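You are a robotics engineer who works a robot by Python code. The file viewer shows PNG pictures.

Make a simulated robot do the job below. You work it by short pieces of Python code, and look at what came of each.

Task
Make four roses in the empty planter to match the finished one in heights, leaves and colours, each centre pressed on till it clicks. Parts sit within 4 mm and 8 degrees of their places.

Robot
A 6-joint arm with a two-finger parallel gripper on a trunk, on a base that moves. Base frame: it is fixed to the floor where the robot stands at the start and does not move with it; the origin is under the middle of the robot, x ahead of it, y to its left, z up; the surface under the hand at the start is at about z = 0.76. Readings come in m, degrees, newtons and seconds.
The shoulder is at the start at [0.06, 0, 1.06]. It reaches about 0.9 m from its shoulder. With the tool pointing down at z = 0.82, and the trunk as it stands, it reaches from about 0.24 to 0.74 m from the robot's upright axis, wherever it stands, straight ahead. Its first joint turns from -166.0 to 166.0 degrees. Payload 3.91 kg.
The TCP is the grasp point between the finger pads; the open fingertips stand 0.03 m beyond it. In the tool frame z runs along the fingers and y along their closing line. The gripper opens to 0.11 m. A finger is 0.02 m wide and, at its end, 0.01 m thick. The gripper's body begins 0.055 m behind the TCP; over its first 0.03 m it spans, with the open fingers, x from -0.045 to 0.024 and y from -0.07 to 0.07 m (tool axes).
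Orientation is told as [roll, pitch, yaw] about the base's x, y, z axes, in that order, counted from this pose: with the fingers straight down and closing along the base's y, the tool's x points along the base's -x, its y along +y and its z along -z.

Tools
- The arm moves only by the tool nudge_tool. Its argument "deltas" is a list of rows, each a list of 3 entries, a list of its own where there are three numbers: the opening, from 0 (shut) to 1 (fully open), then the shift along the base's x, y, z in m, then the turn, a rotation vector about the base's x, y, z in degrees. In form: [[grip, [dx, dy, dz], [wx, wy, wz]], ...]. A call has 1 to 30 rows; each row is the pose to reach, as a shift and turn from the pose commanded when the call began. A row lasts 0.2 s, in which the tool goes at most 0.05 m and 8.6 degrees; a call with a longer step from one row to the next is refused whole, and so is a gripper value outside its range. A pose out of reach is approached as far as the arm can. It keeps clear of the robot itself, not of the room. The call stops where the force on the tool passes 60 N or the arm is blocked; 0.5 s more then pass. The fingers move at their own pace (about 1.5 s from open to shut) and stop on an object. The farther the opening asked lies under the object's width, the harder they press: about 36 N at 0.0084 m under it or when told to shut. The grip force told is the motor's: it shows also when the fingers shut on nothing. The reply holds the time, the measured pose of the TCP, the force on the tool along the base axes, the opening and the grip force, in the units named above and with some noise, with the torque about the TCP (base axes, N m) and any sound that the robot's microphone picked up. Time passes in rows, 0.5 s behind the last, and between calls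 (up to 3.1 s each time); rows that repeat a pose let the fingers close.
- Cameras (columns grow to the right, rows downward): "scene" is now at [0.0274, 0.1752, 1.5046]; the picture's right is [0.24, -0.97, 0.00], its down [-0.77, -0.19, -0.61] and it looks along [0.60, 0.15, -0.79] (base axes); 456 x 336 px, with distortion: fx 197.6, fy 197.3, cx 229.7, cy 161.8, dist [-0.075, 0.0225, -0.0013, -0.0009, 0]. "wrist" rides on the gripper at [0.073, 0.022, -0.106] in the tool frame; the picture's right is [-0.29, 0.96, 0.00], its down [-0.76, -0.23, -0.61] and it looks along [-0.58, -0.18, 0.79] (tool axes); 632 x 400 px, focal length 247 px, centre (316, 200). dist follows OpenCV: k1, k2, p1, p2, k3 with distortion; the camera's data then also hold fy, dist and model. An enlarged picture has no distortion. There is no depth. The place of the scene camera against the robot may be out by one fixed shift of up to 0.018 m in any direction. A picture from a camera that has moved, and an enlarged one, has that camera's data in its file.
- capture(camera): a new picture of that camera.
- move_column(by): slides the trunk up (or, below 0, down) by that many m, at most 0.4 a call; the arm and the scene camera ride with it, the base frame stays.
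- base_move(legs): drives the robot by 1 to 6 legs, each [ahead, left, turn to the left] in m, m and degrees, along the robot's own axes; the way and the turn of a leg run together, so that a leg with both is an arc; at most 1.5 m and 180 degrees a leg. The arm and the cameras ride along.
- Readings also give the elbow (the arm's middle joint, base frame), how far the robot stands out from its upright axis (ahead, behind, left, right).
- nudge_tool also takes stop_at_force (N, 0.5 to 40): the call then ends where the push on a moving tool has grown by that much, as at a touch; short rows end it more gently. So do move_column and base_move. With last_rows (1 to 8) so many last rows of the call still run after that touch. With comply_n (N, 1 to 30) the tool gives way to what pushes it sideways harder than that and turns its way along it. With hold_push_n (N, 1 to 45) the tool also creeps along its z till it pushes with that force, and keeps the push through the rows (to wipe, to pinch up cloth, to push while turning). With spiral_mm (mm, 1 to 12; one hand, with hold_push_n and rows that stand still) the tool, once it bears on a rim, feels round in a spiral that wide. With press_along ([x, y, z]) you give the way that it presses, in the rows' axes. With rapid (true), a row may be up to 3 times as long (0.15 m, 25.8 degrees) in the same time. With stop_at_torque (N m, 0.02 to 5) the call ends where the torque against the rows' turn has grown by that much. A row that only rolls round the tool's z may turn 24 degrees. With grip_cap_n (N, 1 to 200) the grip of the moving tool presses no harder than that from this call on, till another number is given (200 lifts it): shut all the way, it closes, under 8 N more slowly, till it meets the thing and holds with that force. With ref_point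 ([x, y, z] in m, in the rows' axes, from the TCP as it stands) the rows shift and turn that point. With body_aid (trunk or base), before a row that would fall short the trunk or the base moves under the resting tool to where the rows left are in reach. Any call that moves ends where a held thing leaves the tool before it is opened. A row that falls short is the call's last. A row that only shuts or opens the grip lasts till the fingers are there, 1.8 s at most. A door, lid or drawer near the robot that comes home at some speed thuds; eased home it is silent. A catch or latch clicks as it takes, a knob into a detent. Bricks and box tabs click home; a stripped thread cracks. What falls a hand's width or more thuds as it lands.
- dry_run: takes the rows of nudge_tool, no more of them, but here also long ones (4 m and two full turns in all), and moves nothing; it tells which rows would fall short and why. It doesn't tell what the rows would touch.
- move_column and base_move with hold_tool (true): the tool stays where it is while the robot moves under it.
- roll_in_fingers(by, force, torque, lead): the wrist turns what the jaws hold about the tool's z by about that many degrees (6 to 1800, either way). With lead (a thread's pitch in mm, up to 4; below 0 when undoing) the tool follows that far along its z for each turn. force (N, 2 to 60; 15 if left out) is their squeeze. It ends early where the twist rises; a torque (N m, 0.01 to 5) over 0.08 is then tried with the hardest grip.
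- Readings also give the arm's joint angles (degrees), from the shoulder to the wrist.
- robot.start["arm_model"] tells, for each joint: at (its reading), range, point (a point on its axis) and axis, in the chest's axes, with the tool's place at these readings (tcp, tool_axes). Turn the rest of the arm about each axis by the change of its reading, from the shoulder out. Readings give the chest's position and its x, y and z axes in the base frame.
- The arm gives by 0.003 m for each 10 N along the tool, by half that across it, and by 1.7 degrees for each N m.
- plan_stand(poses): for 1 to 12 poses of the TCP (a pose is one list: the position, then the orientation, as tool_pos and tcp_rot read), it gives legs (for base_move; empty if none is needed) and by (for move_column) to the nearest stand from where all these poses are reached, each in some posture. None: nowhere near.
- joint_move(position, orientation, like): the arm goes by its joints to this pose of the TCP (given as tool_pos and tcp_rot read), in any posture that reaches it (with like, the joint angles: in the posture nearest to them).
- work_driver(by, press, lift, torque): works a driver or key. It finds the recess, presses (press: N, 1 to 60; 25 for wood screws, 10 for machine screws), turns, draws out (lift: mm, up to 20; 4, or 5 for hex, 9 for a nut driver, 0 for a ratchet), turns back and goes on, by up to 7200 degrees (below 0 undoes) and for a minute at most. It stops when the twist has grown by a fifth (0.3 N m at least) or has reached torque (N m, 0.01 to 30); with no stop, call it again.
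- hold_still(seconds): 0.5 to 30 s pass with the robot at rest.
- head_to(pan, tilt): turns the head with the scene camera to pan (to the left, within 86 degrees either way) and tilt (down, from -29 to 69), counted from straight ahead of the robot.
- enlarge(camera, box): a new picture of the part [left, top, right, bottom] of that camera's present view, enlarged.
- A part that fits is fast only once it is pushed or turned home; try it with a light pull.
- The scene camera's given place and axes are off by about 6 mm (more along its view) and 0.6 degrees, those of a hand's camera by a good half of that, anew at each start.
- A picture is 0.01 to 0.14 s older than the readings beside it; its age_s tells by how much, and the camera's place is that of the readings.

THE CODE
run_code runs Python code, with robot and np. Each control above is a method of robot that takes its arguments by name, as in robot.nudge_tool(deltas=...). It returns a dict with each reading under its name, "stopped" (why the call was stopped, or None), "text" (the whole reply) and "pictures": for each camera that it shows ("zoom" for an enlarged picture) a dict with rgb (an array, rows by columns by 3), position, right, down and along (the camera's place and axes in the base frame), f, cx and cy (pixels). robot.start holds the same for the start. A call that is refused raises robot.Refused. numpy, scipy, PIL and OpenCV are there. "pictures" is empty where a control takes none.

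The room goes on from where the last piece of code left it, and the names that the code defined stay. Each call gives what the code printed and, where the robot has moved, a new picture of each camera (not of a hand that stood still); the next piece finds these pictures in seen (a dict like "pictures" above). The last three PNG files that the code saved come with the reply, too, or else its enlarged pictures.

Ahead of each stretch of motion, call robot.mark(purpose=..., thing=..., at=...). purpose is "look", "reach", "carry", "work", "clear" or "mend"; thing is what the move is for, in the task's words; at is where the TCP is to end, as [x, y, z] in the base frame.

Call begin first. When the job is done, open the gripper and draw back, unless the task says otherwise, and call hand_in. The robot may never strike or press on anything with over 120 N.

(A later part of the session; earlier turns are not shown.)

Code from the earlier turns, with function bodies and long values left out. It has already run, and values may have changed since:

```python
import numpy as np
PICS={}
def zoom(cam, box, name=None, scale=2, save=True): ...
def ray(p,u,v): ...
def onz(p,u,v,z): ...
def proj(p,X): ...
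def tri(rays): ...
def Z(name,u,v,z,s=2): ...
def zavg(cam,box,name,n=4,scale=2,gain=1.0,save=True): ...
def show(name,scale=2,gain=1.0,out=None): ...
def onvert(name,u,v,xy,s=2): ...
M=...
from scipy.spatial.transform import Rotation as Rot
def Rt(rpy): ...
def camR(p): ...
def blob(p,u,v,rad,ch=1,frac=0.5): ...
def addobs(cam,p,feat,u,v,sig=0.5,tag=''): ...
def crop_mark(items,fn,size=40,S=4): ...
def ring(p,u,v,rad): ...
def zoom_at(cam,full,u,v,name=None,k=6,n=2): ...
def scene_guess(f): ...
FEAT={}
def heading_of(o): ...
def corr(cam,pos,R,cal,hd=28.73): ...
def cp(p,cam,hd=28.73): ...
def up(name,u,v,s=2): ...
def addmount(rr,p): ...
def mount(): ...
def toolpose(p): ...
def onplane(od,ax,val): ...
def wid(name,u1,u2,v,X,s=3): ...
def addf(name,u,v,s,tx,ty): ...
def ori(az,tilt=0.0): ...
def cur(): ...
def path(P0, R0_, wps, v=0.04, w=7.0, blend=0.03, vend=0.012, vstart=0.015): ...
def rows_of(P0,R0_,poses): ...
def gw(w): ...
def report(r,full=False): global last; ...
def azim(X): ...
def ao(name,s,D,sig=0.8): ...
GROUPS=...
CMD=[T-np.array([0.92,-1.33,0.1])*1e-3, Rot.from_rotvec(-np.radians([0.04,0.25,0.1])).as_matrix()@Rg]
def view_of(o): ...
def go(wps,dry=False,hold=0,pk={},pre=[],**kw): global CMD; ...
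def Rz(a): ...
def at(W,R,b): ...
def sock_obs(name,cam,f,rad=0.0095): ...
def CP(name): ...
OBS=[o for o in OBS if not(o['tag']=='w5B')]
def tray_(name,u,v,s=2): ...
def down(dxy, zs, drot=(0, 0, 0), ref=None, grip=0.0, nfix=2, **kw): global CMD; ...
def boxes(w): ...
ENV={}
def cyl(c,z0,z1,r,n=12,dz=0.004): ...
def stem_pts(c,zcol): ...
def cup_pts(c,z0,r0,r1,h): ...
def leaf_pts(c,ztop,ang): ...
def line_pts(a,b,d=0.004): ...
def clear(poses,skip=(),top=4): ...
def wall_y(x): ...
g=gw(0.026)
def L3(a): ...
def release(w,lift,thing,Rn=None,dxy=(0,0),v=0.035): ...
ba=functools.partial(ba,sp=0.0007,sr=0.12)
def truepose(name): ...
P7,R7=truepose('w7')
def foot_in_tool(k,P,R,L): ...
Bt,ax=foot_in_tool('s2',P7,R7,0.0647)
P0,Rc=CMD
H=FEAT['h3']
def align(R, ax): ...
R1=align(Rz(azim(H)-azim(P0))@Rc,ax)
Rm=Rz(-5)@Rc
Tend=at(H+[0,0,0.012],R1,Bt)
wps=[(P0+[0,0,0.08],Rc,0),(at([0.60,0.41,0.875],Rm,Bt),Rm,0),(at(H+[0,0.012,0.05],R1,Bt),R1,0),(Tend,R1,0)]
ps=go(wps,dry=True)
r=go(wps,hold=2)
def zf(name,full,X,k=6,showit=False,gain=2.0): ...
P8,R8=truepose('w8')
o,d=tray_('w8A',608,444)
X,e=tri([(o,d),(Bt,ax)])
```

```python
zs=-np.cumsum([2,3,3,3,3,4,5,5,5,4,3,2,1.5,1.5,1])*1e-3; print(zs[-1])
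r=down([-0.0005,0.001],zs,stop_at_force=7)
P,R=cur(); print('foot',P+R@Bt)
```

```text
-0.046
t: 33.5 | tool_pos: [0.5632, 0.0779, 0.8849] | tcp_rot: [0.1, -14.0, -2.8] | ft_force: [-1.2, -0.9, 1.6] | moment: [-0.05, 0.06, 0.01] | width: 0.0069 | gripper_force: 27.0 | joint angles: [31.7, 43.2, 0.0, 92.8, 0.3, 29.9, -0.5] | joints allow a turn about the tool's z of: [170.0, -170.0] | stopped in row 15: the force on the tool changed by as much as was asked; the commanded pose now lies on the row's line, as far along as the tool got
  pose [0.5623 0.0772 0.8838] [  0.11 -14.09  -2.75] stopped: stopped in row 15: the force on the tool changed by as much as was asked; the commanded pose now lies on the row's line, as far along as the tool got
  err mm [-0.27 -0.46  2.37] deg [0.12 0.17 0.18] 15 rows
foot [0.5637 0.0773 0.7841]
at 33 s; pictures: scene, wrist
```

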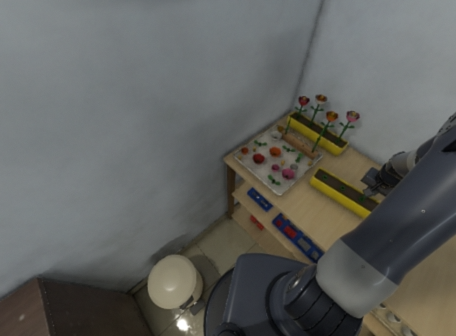

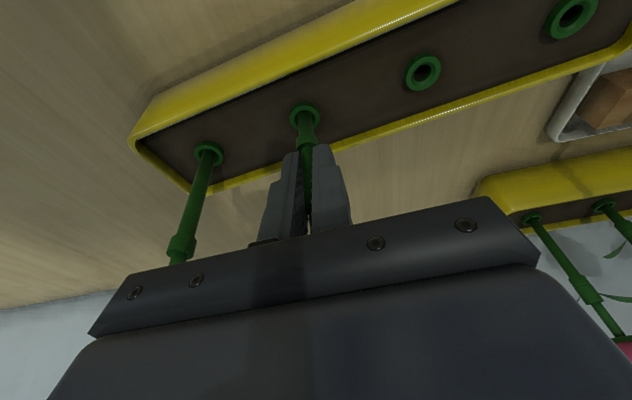

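```python
def down(dxy,zs,drot=(0,0,0),ref=None,grip=0.0,nfix=2,**kw):
    global CMD
    P0,Rc=CMD; poses=[]
    for i,zz in enumerate(zs):
        t=min(1,(i+1)/nfix); dR=Rot.from_rotvec(np.radians(drot)*t).as_matrix()
        Pn=P0+np.array([dxy[0]*t,dxy[1]*t,zz])
        if ref is not None: Pn=Pn+Rc@ref-dR@Rc@ref
        poses.append((Pn,dR@Rc,grip[i] if isinstance(grip,(list,np.ndarray)) else grip))
    r=robot.nudge_tool(deltas=rows_of(P0,Rc,poses),**kw); P,R=report(r)
    print('  err mm',((P-poses[-1][0])*1e3).round(2),'deg',np.degrees(Rot.from_matrix(R@poses[-1][1].T).as_rotvec()).round(2),len(poses),'rows')
    CMD=[np.array(poses[-1][0]),poses[-1][1]]
    if r['stopped']: CMD[0][2]=P[2]
    return r
PICS['w9']=seen['wrist']; items=[]
zf('w9B','w9',FEAT['h2']); sock_obs('w9B','wrist','h2')
zf('w9C','w9',FEAT['h1'],k=5); sock_obs('w9C','wrist','h1')
crop_mark(items,'chk.png',size=330,S=1)
ENV['p3']=stem_pts(FEAT['h3'],0.849)
S=np.r_[(FEAT['s1col'][:2]+FEAT['s1sh'][:2]+FEAT['s1hole'][:2])/3,FEAT['s1col'][2]+0.0245]; Rg=ori(azim(S),21); T=S-Rg@np.array([0,0,0.012]); print(S,T)
r=release(0.026,0.085,'short stem')
robot.mark(purpose='reach', thing='short stem', at=L3(T))
wps=[(np.array([0.60,0.43,1.0]),ori(30,19),g),(T+[0,0,0.085],Rg,g),(T,Rg,g)]
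ps=go(wps,dry=True); o=clear(ps)
if min(v[0] for k,v in o.items())>0.006: r=go(wps,hold=1)
```

```text
w9B h2 pred 312.75094553960696 199.9050791359947 got (np.float64(318.56220341003933), np.float64(187.93150262310718), np.float64(100.0562032451659)) radius 0.01049928573617423
w9C h1 pred 336.0214069081692 93.64696946867855 got (np.float64(335.0744841271576), np.float64(90.0959145405989), np.float64(95.4104055713598)) radius 0.010588143890803713
[0.6938 0.5171 0.8555] [0.6902 0.5147 0.8667]
t: 35.4 | tool_pos: [0.5637, 0.0759, 0.9696] | tcp_rot: [0.1, -13.9, -2.7] | ft_force: [0.4, -0.9, 0.2] | moment: [0.03, 0.0, -0.01] | width: 0.026 | gripper_force: 0.1 | joint angles: [31.7, 33.7, 0.0, 90.1, 0.3, 42.2, -0.5] | joints allow a turn about the tool's z of: [170.0, -170.0]
  pose [0.562  0.0767 0.9695] [  0.1  -14.03  -2.81] stopped: None
  err mm [-0.27 -0.49  0.73] deg [-0.01  0.06 -0.06] 6 rows
17 rows; every row is in reach
clearance mm: [('s1', np.float64(7.2), 'tip', 16), ('p3', np.float64(17.7), 'tip', 0), ('wall', np.float64(56.0), 'body', 15), ('s4', np.float64(60.7), 'tip', 7)]
t: 39.9 | tool_pos: [0.6911, 0.5149, 0.8674] | tcp_rot: [0.0, -21.0, 33.3] | ft_force: [0.8, 0.9, 0.5] | moment: [0.02, 0.02, 0.0] | width: 0.026 | gripper_force: 0.1 | joint angles: [-5.2, 77.1, 0.0, 27.0, -0.2, 54.9, 0.7] | joints allow a turn about the tool's z of: [170.0, -170.0]
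  pose [0.6911 0.5146 0.8679] [  0.12 -21.02  33.19] stopped: None
  err mm [ 0.92 -0.14  1.15] deg [ 0.11  0.04 -0.62] 18 rows
at 40 s; pictures: scene, wrist, chk.png
```

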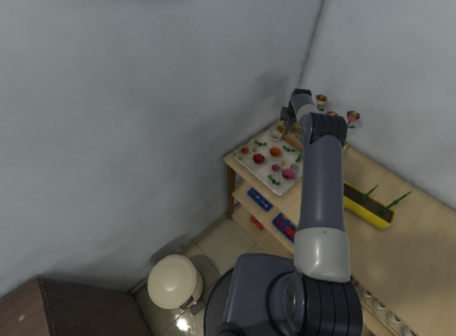

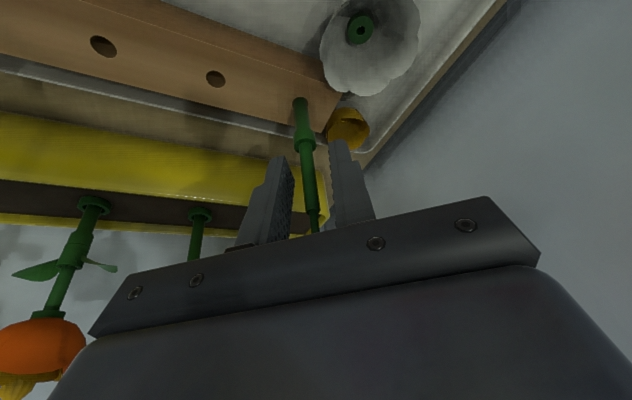

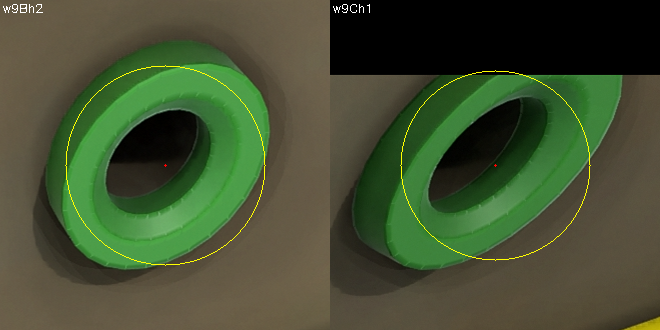

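```python
OBS=[o for o in OBS if not(o['tag']=='w9C')]
PICS['w10']=seen['wrist']
z,_=zavg('wrist',[190,60,450,240],'w10A',n=2,gain=2.0)
z,_=zavg('wrist',[290,0,450,160],'w10B',n=2,gain=2.0)
z,_=zavg('wrist',[0,185,230,400],'w10C',n=2,gain=2.0)
```

```text
at 40 s; pictures: w10A.png, w10B.png, w10C.png
```

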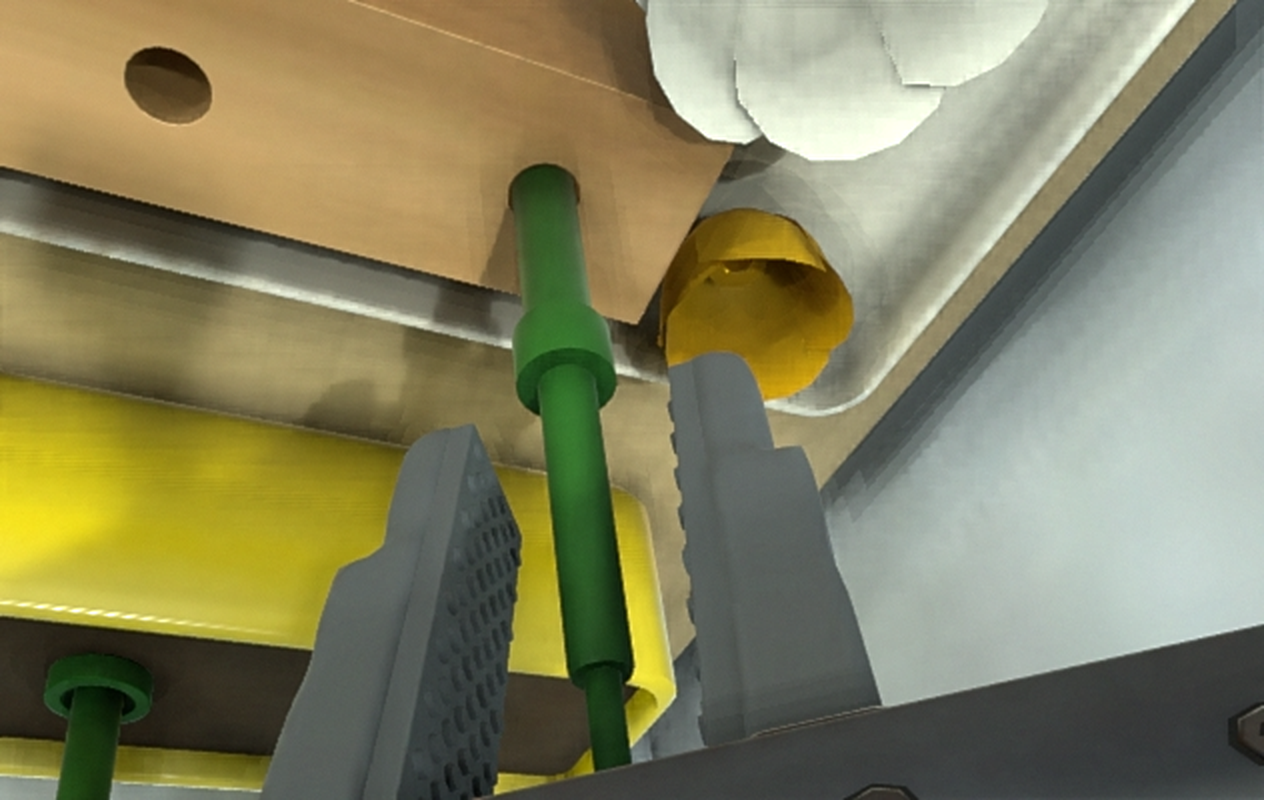

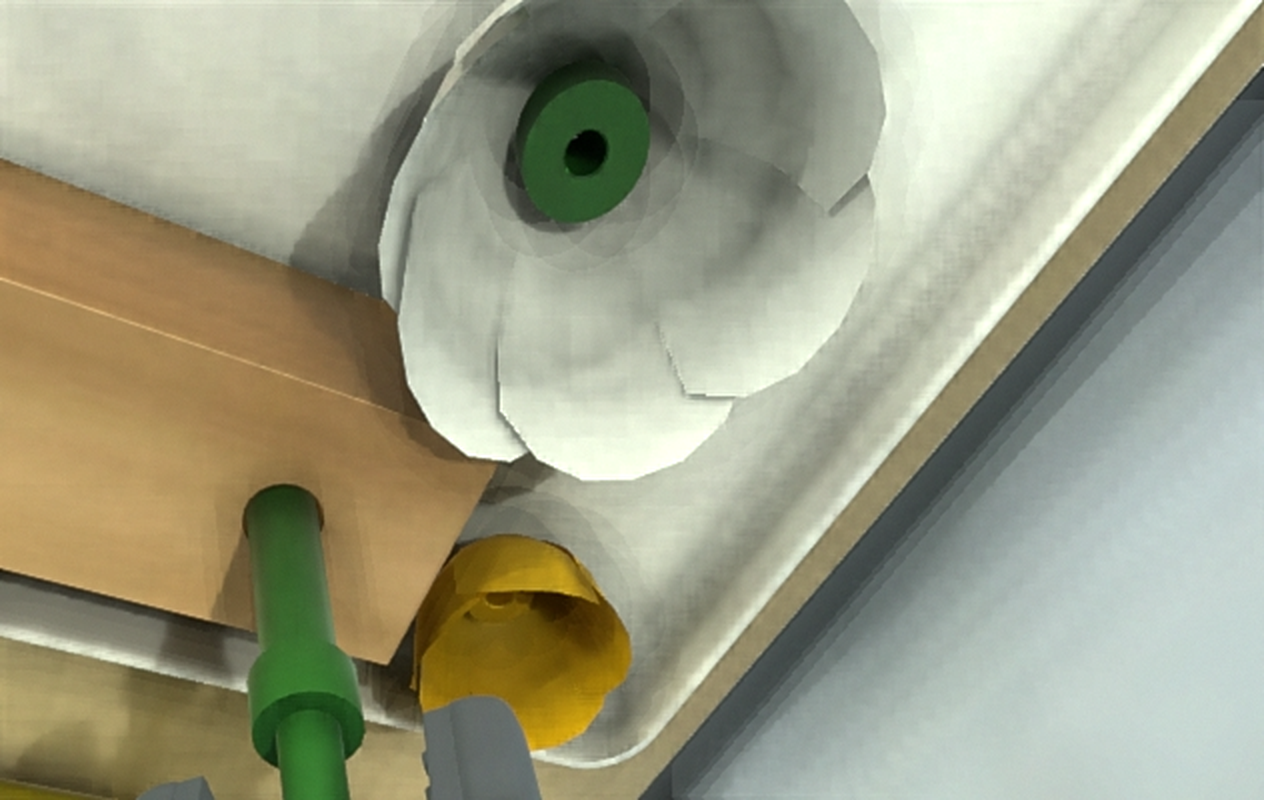

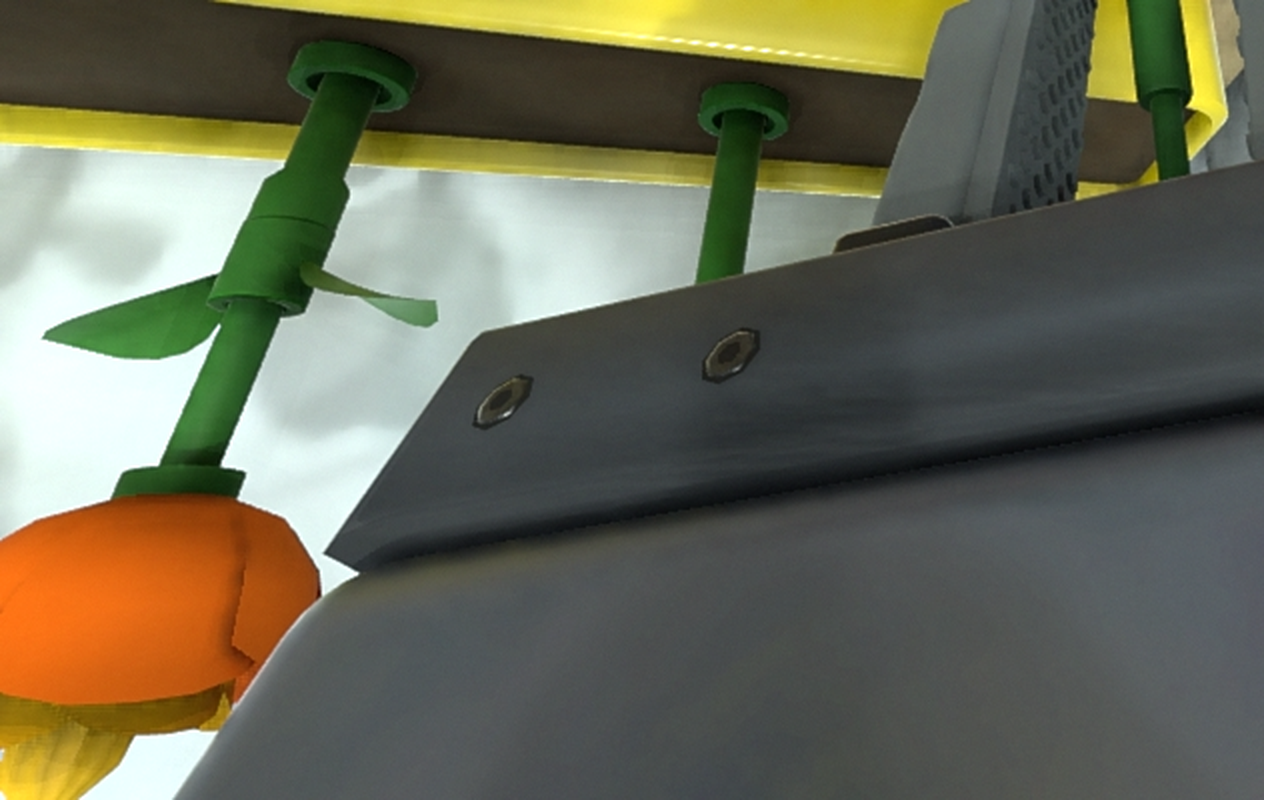

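```python
ao('w10A',2,{'s2hole':(168,85),'s1hole':(544,197),'s1col':(566,385),'s1sh':(602,677),'m2':(99,698)},1.0)
ao('w10B',2,{'Owhite':(586,152),'Iyellow':(503,596)},1.2)
ao('w10C',2,{'m3':(349,85)},1.0)
ao('w2B',2,{'Iyellow':(679,521)},1.2)
ao('w2F',2,{'m2':(648,440)},1.5)
ao('sA2',3,{'m1':(291,563),'m2':(530,616),'m3':(773,678),'m4':(1025,738)},0.8)
ao('w3A',2,{'m1':(930,697)},1.2)
ao('wC',2,{'m2':(1030,379)},1.2)
GROUPS+=[['m1','m2','m3','m4','h1']]
ba(only=['h1','h2','h3','h4','s1sh','s1col','s1hole','m1','m2','m3','m4','Iyellow','Owhite'])
P10,R10=truepose('w10'); print((P10-CMD[0])*1e3,np.degrees(Rot.from_matrix(R10@CMD[1].T).as_rotvec()))
for f in ['s1hole','s1col','s1sh']: print(f,R10.T@(FEAT[f]-P10)*1e3)
m=FEAT['m3']
for n,(u,v) in {'collar top':(288,227),'leaf top':(254,308),'cup base':(183,470),'cup hub vis end':(175,500)}.items(): print(n,np.array(onvert('w10C',u,v,m))-[m[2],0])
d=FEAT['m1']-FEAT['m4']; e=FEAT['h1']-FEAT['h4']; print('axes',np.degrees(np.arctan2(d[1],d[0])),np.degrees(np.arctan2(e[1],e[0])))
for n,(b,lt,top,l1,l2) in M.items():
    B=FEAT[n]; best=None
    for zz in np.arange(0.82,1.0,0.0005):
        a=Z('sA2',*l1,zz,3); c=Z('sA2',*l2,zz,3); e=np.linalg.norm((a+c)[:2]/2-B[:2])
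        if best is None or e<best[0]: best=(e,zz,np.linalg.norm(a-c),np.degrees(np.arctan2(*(a-c)[1::-1])))
    print(n,np.round(onvert('sA2',*lt,B,3)[0]-B[2],4),np.round(onvert('sA2',*top,B,3)[0]-B[2],4),np.round(best,4))
X,e=tri([up('sA2',890,526,3),up('w10C',43,338)]); print('leaf tip',X-m,e,np.degrees(np.arctan2(*(m-X)[1::-1])))
```

```text
rms 0.38 finger rms 0.92 [0.0301 0.0098]
wrist t [1.96 0.77 1.62] +- [0.29 0.7  0.81]  r [-0.315  0.232  0.293] +- [0.128 0.099 0.081]
 view w10 [-0.53  0.49 -0.31] [-0.029  0.032  0.03 ]
 view w2 [-0.46  0.05 -0.41] [-0.018  0.041 -0.026]
 view w3 [-0.23 -1.1  -0.34] [-0.027 -0.014 -0.045]
 view w5 [0.54 0.01 0.17] [-0.002 -0.076  0.012]
 view w6 [-0.41  0.3  -0.17] [0.036 0.05  0.006]
 view w7 [0.62 0.18 0.48] [ 0.02  -0.07  -0.015]
 view w8 [ 0.33  0.51 -0.03] [ 0.065 -0.031  0.02 ]
 view w9 [ 0.61 -0.43  0.22] [-0.027 -0.057 -0.036]
Iyellow [0.7141 0.5624 0.771 ] [1.55 1.4  2.48]
Owhite [0.6477 0.546  0.771 ] [0.75 0.78 1.43]
h1 [0.5613 0.2372 0.8154] [0.58 0.42 1.18]
h2 [0.5631 0.1568 0.8154] [0.57 0.38 1.18]
h3 [0.5651 0.0767 0.8154] [0.59 0.38 1.19]
h4 [ 0.5671 -0.0035  0.8154] [0.64 0.47 1.21]
m1 [0.8265 0.5271 0.8152] [1.44 0.99 1.21]
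m2 [0.8203 0.4478 0.8152] [1.1  0.64 1.19]
m3 [0.8119 0.3676 0.8153] [1.19 0.7  1.19]
m4 [0.8037 0.2877 0.8153] [1.48 0.87 1.18]
s1col [0.6938 0.5169 0.8319] [0.83 0.67 1.27]
s1hole [0.6941 0.5168 0.7914] [0.8  0.66 1.26]
s1sh [0.6944 0.5169 0.8775] [0.77 0.62 1.13]
[0.3277 0.3651 0.7676] [ 0.0789  0.0761 -0.594 ]
s1hole [23.597  -0.6892 72.4582]
s1col [ 9.2867 -0.3922 34.5854]
s1sh [-7.5404 -0.6171 -7.7864]
collar top [0.0339 0.0001]
leaf top [0.0507 0.0001]
cup base [0.0799 0.0004]
cup hub vis end [ 0.0848 -0.0002]
axes 84.58053748321173 91.37973509448041
m1 0.0508 0.1296 [  0.0003   0.8695   0.0695 110.0928]
m2 0.1002 0.1782 [  0.0003   0.9185   0.0693 109.9643]
m3 0.0507 0.1291 [  0.0003   0.8685   0.0692 110.1388]
m4 0.1009 0.1786 [  0.0003   0.919    0.0697 109.5464]
leaf tip [ 0.0088 -0.0334  0.0543] [0.0013385709746691324, 0.0013385709746692] 104.75824576473453
at 40 s; pictures: none, as the robot has not moved
```

```python
Bt,ax=foot_in_tool('s1',P10,R10,0.0652); print(Bt,ax)
del ENV['s1']
P0,Rc=CMD; H=FEAT['h1']
R1=align(Rz(azim(H)-azim(P0))@Rc,ax); Rm=Rz(-4)@Rc
Tend=at(H+[0,0,0.012],R1,Bt)
wps=[(P0+[0,0,0.08],Rc,0),(at([0.595,0.43,0.87],Rm,Bt),Rm,0),(at(H+[0,0.01,0.05],R1,Bt),R1,0),(Tend,R1,0)]
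ps=go(wps,dry=True); clear(ps+[(at(H-[0,0,0.031],R1,Bt),R1,gw(0.026))])
r=go([],pre=[0.0],grip_cap_n=25)
robot.mark(purpose='carry', thing='short stem', at=L3(at(H-[0,0,0.03],R1,Bt)))
assert 0.005<r['width']<0.009
r=go(wps,hold=2)
PICS['w11']=robot.capture(camera='wrist')['pictures']['wrist']; PICS['s11']=robot.capture(camera='scene')['pictures']['scene']
zf('w11A','w11',FEAT['h1']+[0,0,0.008],showit=True)
zf('s11A','s11',FEAT['h1']+[0,-0.02,0.01],showit=True)
```

```text
[0.0324 0.     0.0956] [-0.358   0.     -0.9337]
14 rows; every row is in reach
clearance mm: [('wall', np.float64(56.0), 'body', 0), ('m2', np.float64(62.0), 'body', 0), ('s4', np.float64(71.9), 'body2', 0), ('m1', np.float64(77.4), 'body', 0)]
t: 41.0 | tool_pos: [0.6911, 0.5151, 0.8674] | tcp_rot: [-0.1, -21.2, 33.6] | ft_force: [0.6, -0.4, -0.3] | mean force: [-0.24, -0.05, 0.03] | moment: [0.0, 0.0, -0.03] | width: 0.0065 | gripper_force: 31.2 | joint angles: [-5.2, 76.9, 0.0, 27.3, -0.1, 54.5, 0.1] | joints allow a turn about the tool's z of: [170.0, -170.0]
  pose [0.6908 0.5153 0.8668] [ -0.01 -21.21  33.68] stopped: None
  err mm [0.61 0.54 0.09] deg [ 0.11 -0.18 -0.18] 1 rows
t: 44.3 | tool_pos: [0.5575, 0.2357, 0.9281] | tcp_rot: [-0.1, -20.8, 15.6] | ft_force: [0.2, -0.2, 0.6] | mean force: [-0.14, 0.21, -0.23] | moment: [0.0, 0.04, -0.02] | width: 0.0064 | gripper_force: 31.5 | joint angles: [13.2, 37.5, 0.0, 94.4, 0.0, 27.2, 0.0] | joints allow a turn about the tool's z of: [170.0, -170.0]
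  pose [0.5574 0.2359 0.9278] [ -0.05 -20.83  15.58] stopped: None
  err mm [-0.13 -0.21 -0.33] deg [-0.09  0.13  0.01] 16 rows
at 44 s; pictures: scene, wrist, w11A.png, s11A.png
```

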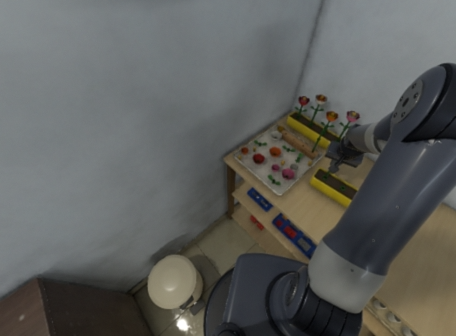

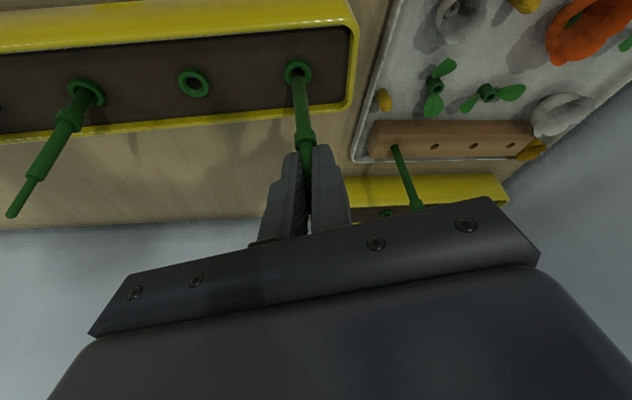

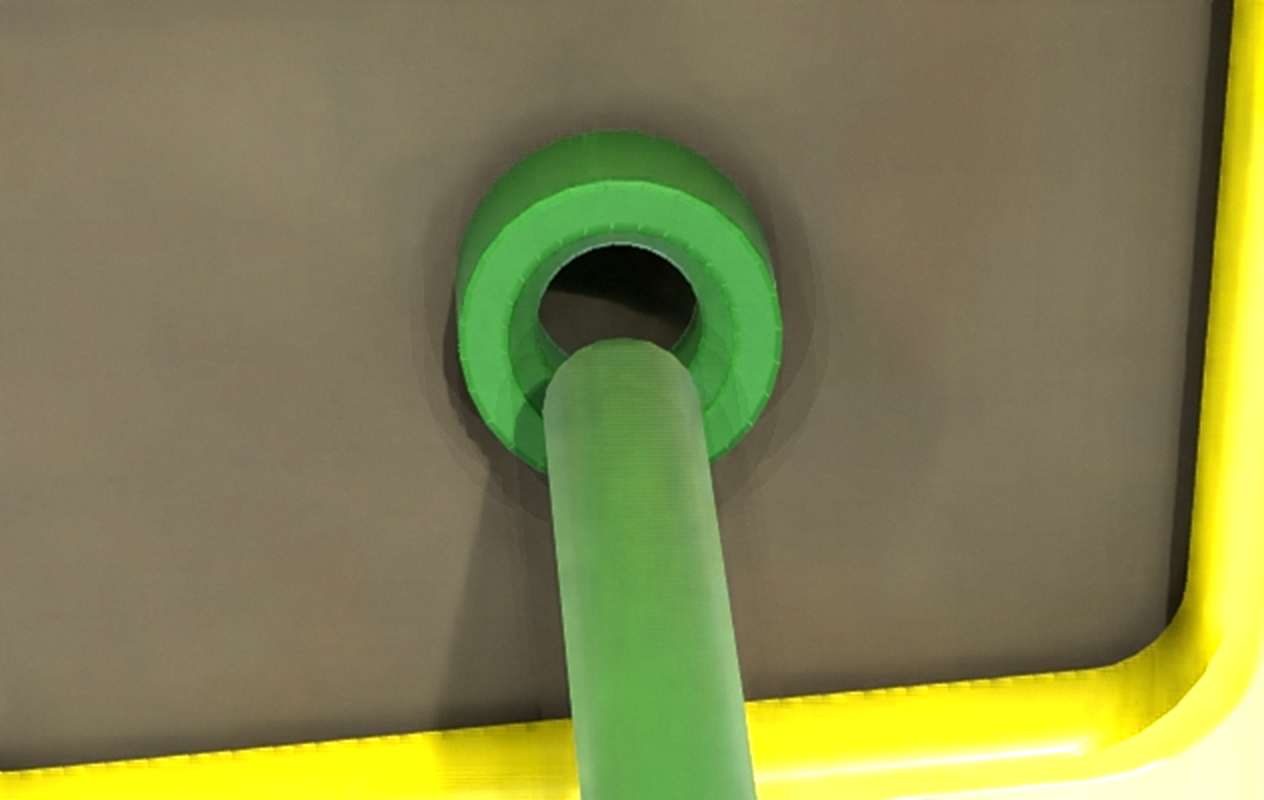

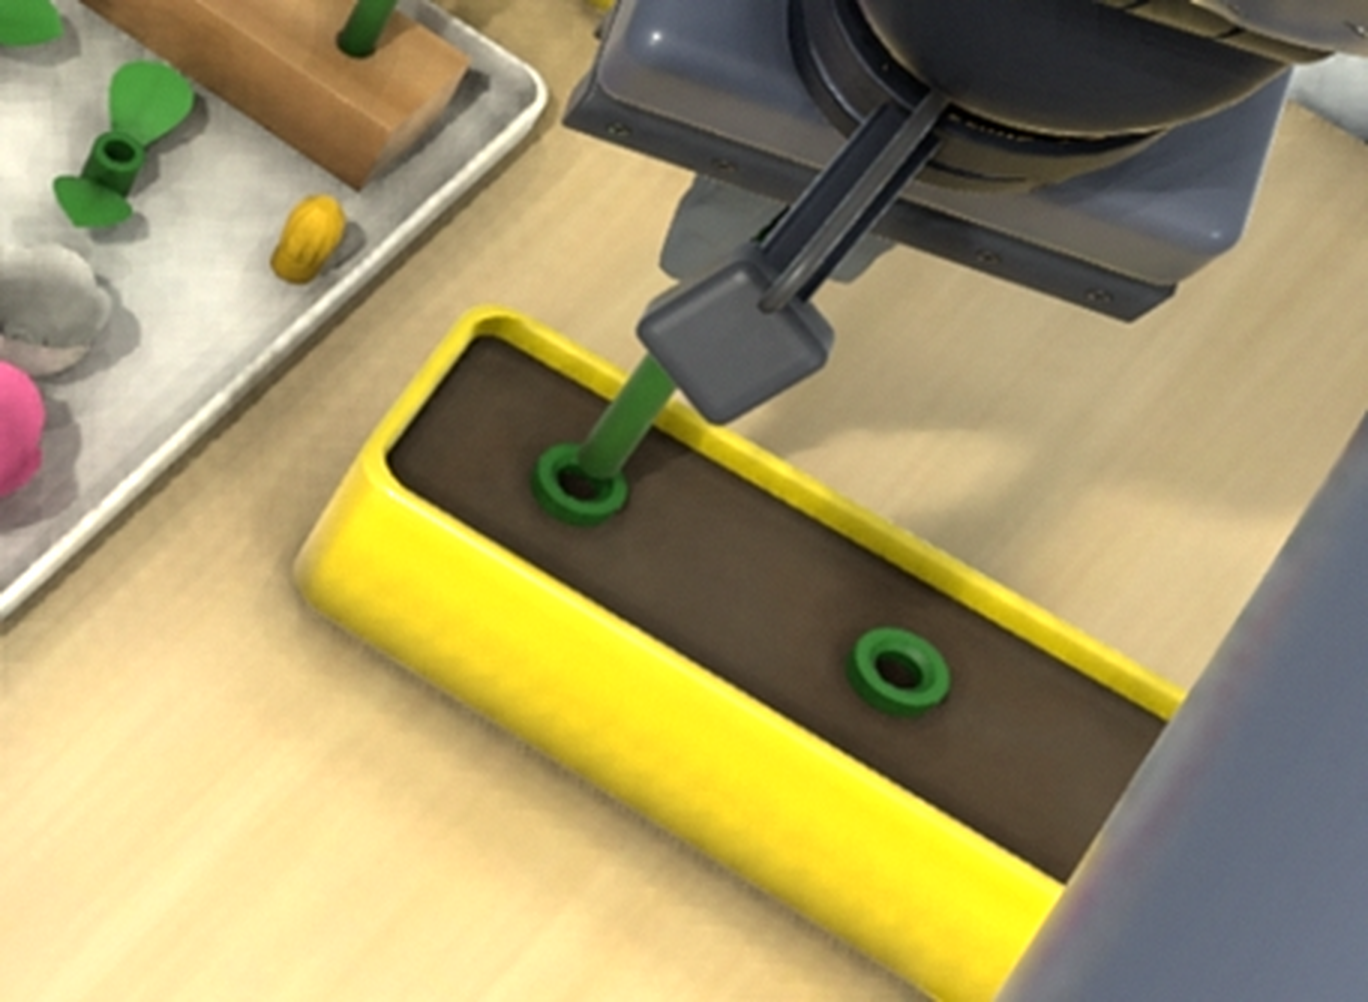

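```python
items=[]
zf('w11B','w11',FEAT['h2']); sock_obs('w11B','wrist','h2')
ao('w11A',2,{'h1':(620,333)},1.0)
z,_=zavg('wrist',[365,40,560,170],'w11C',n=2,gain=2.0)
z,_=zavg('wrist',[0,70,200,230],'w11D',n=2,gain=2.0)
```

```text
w11B h2 pred 314.3841110981447 196.10324037320913 got (np.float64(316.9508638699326), np.float64(199.4324433242925), np.float64(81.29482965593381)) radius 0.010389699583793193
at 44 s; pictures: w11C.png, w11D.png
```

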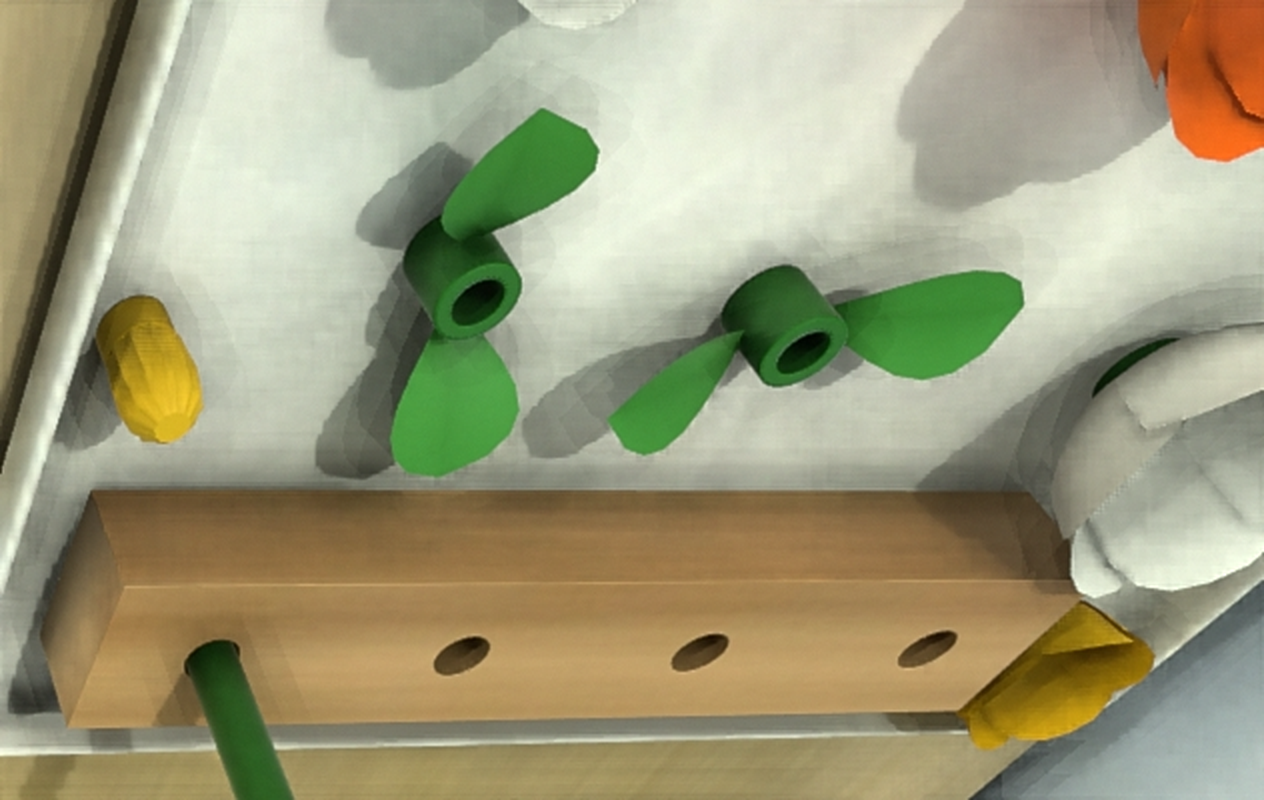

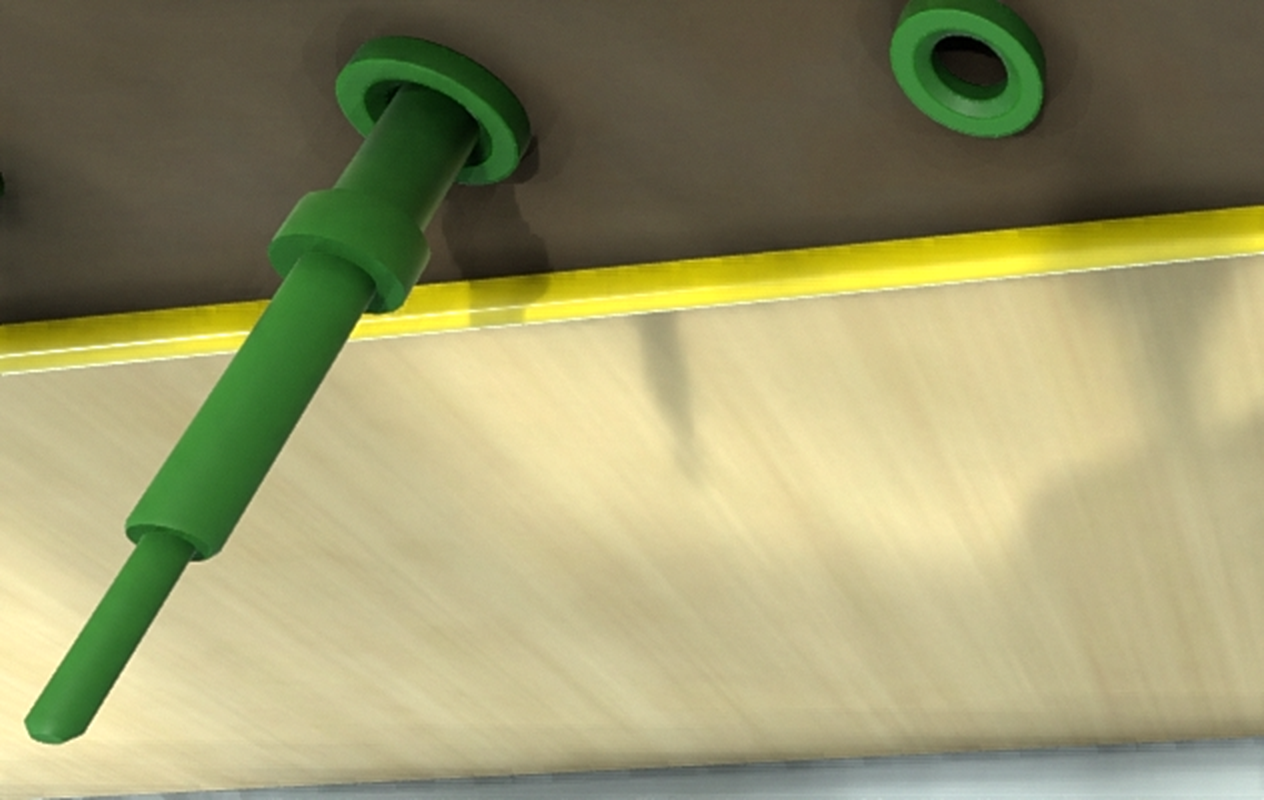

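```python
ao('w11C',2,{'leafC':(479,301),'leafB':(805,351),'s4hole':(212,659),'s3hole':(461,655),'s2hole':(699,652),'s1hole':(927,648)},1.0)
ao('w11D',2,{'h3':(428,121)},1.2)
ba(only=['h1','h2','h3','h4','leafA','leafB','leafC','leafD'])
P11,R11=truepose('w11')
o,d=tray_('w11A',625,412); X,e=tri([(o,d),(Bt,ax)]); print('foot tool',X,e,Bt)
off=(P11+R11@(X+Bt)/2-FEAT['h1']); print(off*1e3)
for n,(u,v) in {'col':(337,272),'sh':(170,541),'tip':(56,722),'top':(50,736)}.items(): print(n,onvert('w11D',u,v,FEAT['h3']))
print('true-cmd',(P11-CMD[0])*1e3)
assert np.linalg.norm(off[:2])<0.003
tot=off[2]+0.031+0.0022
zs=-np.cumsum([2,3,3,3,3,4,5,5,5,4,3,2,1.5,1.5,1])/46*tot; print(zs[-1])
r=down(-off[:2],zs,stop_at_force=7)
P,R=cur(); print('foot',P+R@Bt)
```

```text
rms 0.41 finger rms 0.94 [0.03   0.0098]
wrist t [1.89 0.87 1.49] +- [0.27 0.68 0.79]  r [-0.332  0.241  0.318] +- [0.121 0.09  0.076]
 view w11 [-0.42 -0.12  0.14] [ 0.049 -0.02   0.02 ]
 view w2 [-0.47 -0.04 -0.35] [-0.033  0.031 -0.018]
 view w3 [-0.17 -1.16 -0.29] [-0.054 -0.005 -0.037]
 view w5 [0.56 0.02 0.17] [-0.001 -0.079  0.013]
 view w6 [-0.33  0.31 -0.25] [ 0.04   0.046 -0.002]
 view w7 [0.65 0.17 0.43] [ 0.013 -0.067 -0.013]
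 view w8 [ 0.45  0.54 -0.11] [ 0.078 -0.038 -0.   ]
 view w9 [ 0.68 -0.42  0.26] [-0.026 -0.064 -0.037]
h1 [0.5614 0.2373 0.8153] [0.53 0.36 1.12]
h2 [0.5634 0.1569 0.8154] [0.53 0.34 1.12]
h3 [0.5653 0.0767 0.8154] [0.56 0.37 1.13]
h4 [ 0.5672 -0.0035  0.8154] [0.62 0.45 1.15]
leafA [0.5589 0.5793 0.7776] [0.92 0.91 1.34]
leafB [0.6243 0.4519 0.7776] [0.82 0.66 1.32]
leafC [0.6091 0.3842 0.7776] [0.77 0.55 1.32]
leafD [0.4223 0.3993 0.7776] [0.59 0.64 1.33]
foot tool [0.0331 0.0001 0.0973] [5.426601319051575e-05, 5.426601319051916e-05] [0.0324 0.     0.0956]
[-0.852  -0.4003 10.9256]
col (np.float64(0.8486470102291436), -0.00026917932644010545)
sh (np.float64(0.8948759586484982), -0.0002893285239235488)
tip (np.float64(0.9191539761764786), -0.00019648205389458107)
top (np.float64(0.9207873022104099), -0.0003673887200025677)
true-cmd [-0.5317 -0.2339 -0.1416]
-0.04412555779016324
t: 47.5 | tool_pos: [0.5576, 0.2356, 0.8846] | tcp_rot: [-0.1, -20.7, 15.6] | ft_force: [-1.4, 2.0, 1.3] | moment: [0.02, 0.14, 0.0] | width: 0.0064 | gripper_force: 31.3 | joint angles: [13.3, 42.9, 0.0, 94.9, 0.3, 21.4, -0.5] | joints allow a turn about the tool's z of: [170.0, -170.0]
  pose [0.5584 0.2361 0.8855] [  0.05 -20.54  15.49] stopped: None
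  err mm [ 0.07 -0.43  1.44] deg [-0.07  0.44 -0.05] 15 rows
foot [0.5614 0.237  0.7846]
at 48 s; pictures: scene, wrist
```

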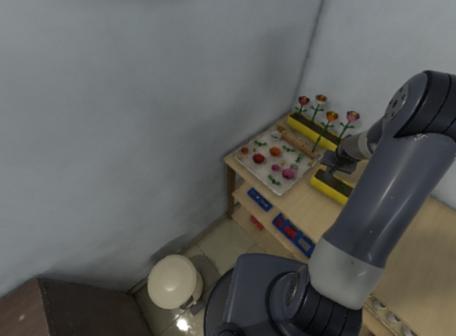

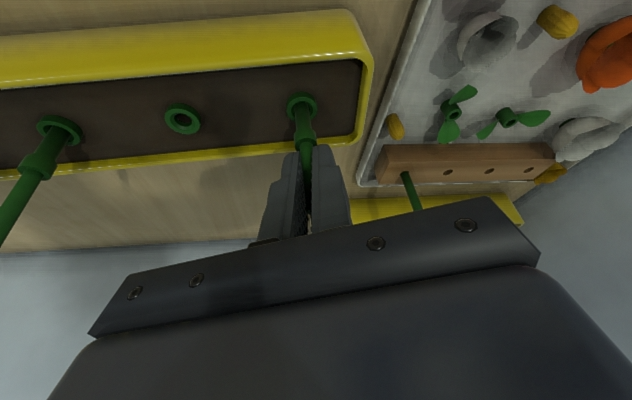

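```python
PICS['w12']=seen['wrist']; PICS['s12']=seen['scene']
z,_=zavg('scene',[232,128,308,184],'s12A',n=4,scale=3,gain=1.7)
z,_=zavg('scene',[250,150,326,206],'s12B',n=4,scale=3,gain=1.7)
z,_=zavg('wrist',[370,0,600,160],'w12A',n=2,gain=2.0)
def leafdir(name,s,f,tips):
    c=FEAT[f]; Q=[Z(name,*t,c[2]+0.0036,s) for t in tips]
    out=[(np.round(np.degrees(np.arctan2(*(q-c)[1::-1]))%180,1),np.round(np.linalg.norm((q-c)[:2])*1e3,1)) for q in Q]
    print(f,name,[(float(a),float(b)) for a,b in out], np.round(np.degrees(np.arctan2(*(Q[0]-Q[-1])[1::-1]))%180,1))
leafdir('sR',3,'leafB',[(516,686),(762,686)]); leafdir('w11C',2,'leafB',[(610,422),(1023,283)])
leafdir('sR',3,'leafC',[(866,679),(843,866)]); leafdir('w11C',2,'leafC',[(543,109),(436,477)])
leafdir('sB',2,'leafA',[(208,237),(346,216)]); leafdir('w1T',2,'leafD',[(422,176),(603,208)]); leafdir('sB',2,'leafD',[(456,497),(598,545)])
```

```text
leafB sR [(104.7, 34.2), (103.9, 34.7)] 104.3
leafB w11C [(106.5, 34.6), (113.9, 32.9)] 110.1
leafC sR [(11.0, 34.0), (11.9, 34.2)] 11.5
leafC w11C [(9.9, 34.7), (8.4, 35.2)] 9.1
leafA sB [(115.7, 33.4), (116.5, 34.8)] 116.1
leafD w1T [(88.7, 34.3), (95.5, 32.6)] 92.0
leafD sB [(77.8, 35.7), (88.9, 35.0)] 83.3
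at 48 s; pictures: s12A.png, s12B.png, w12A.png
```

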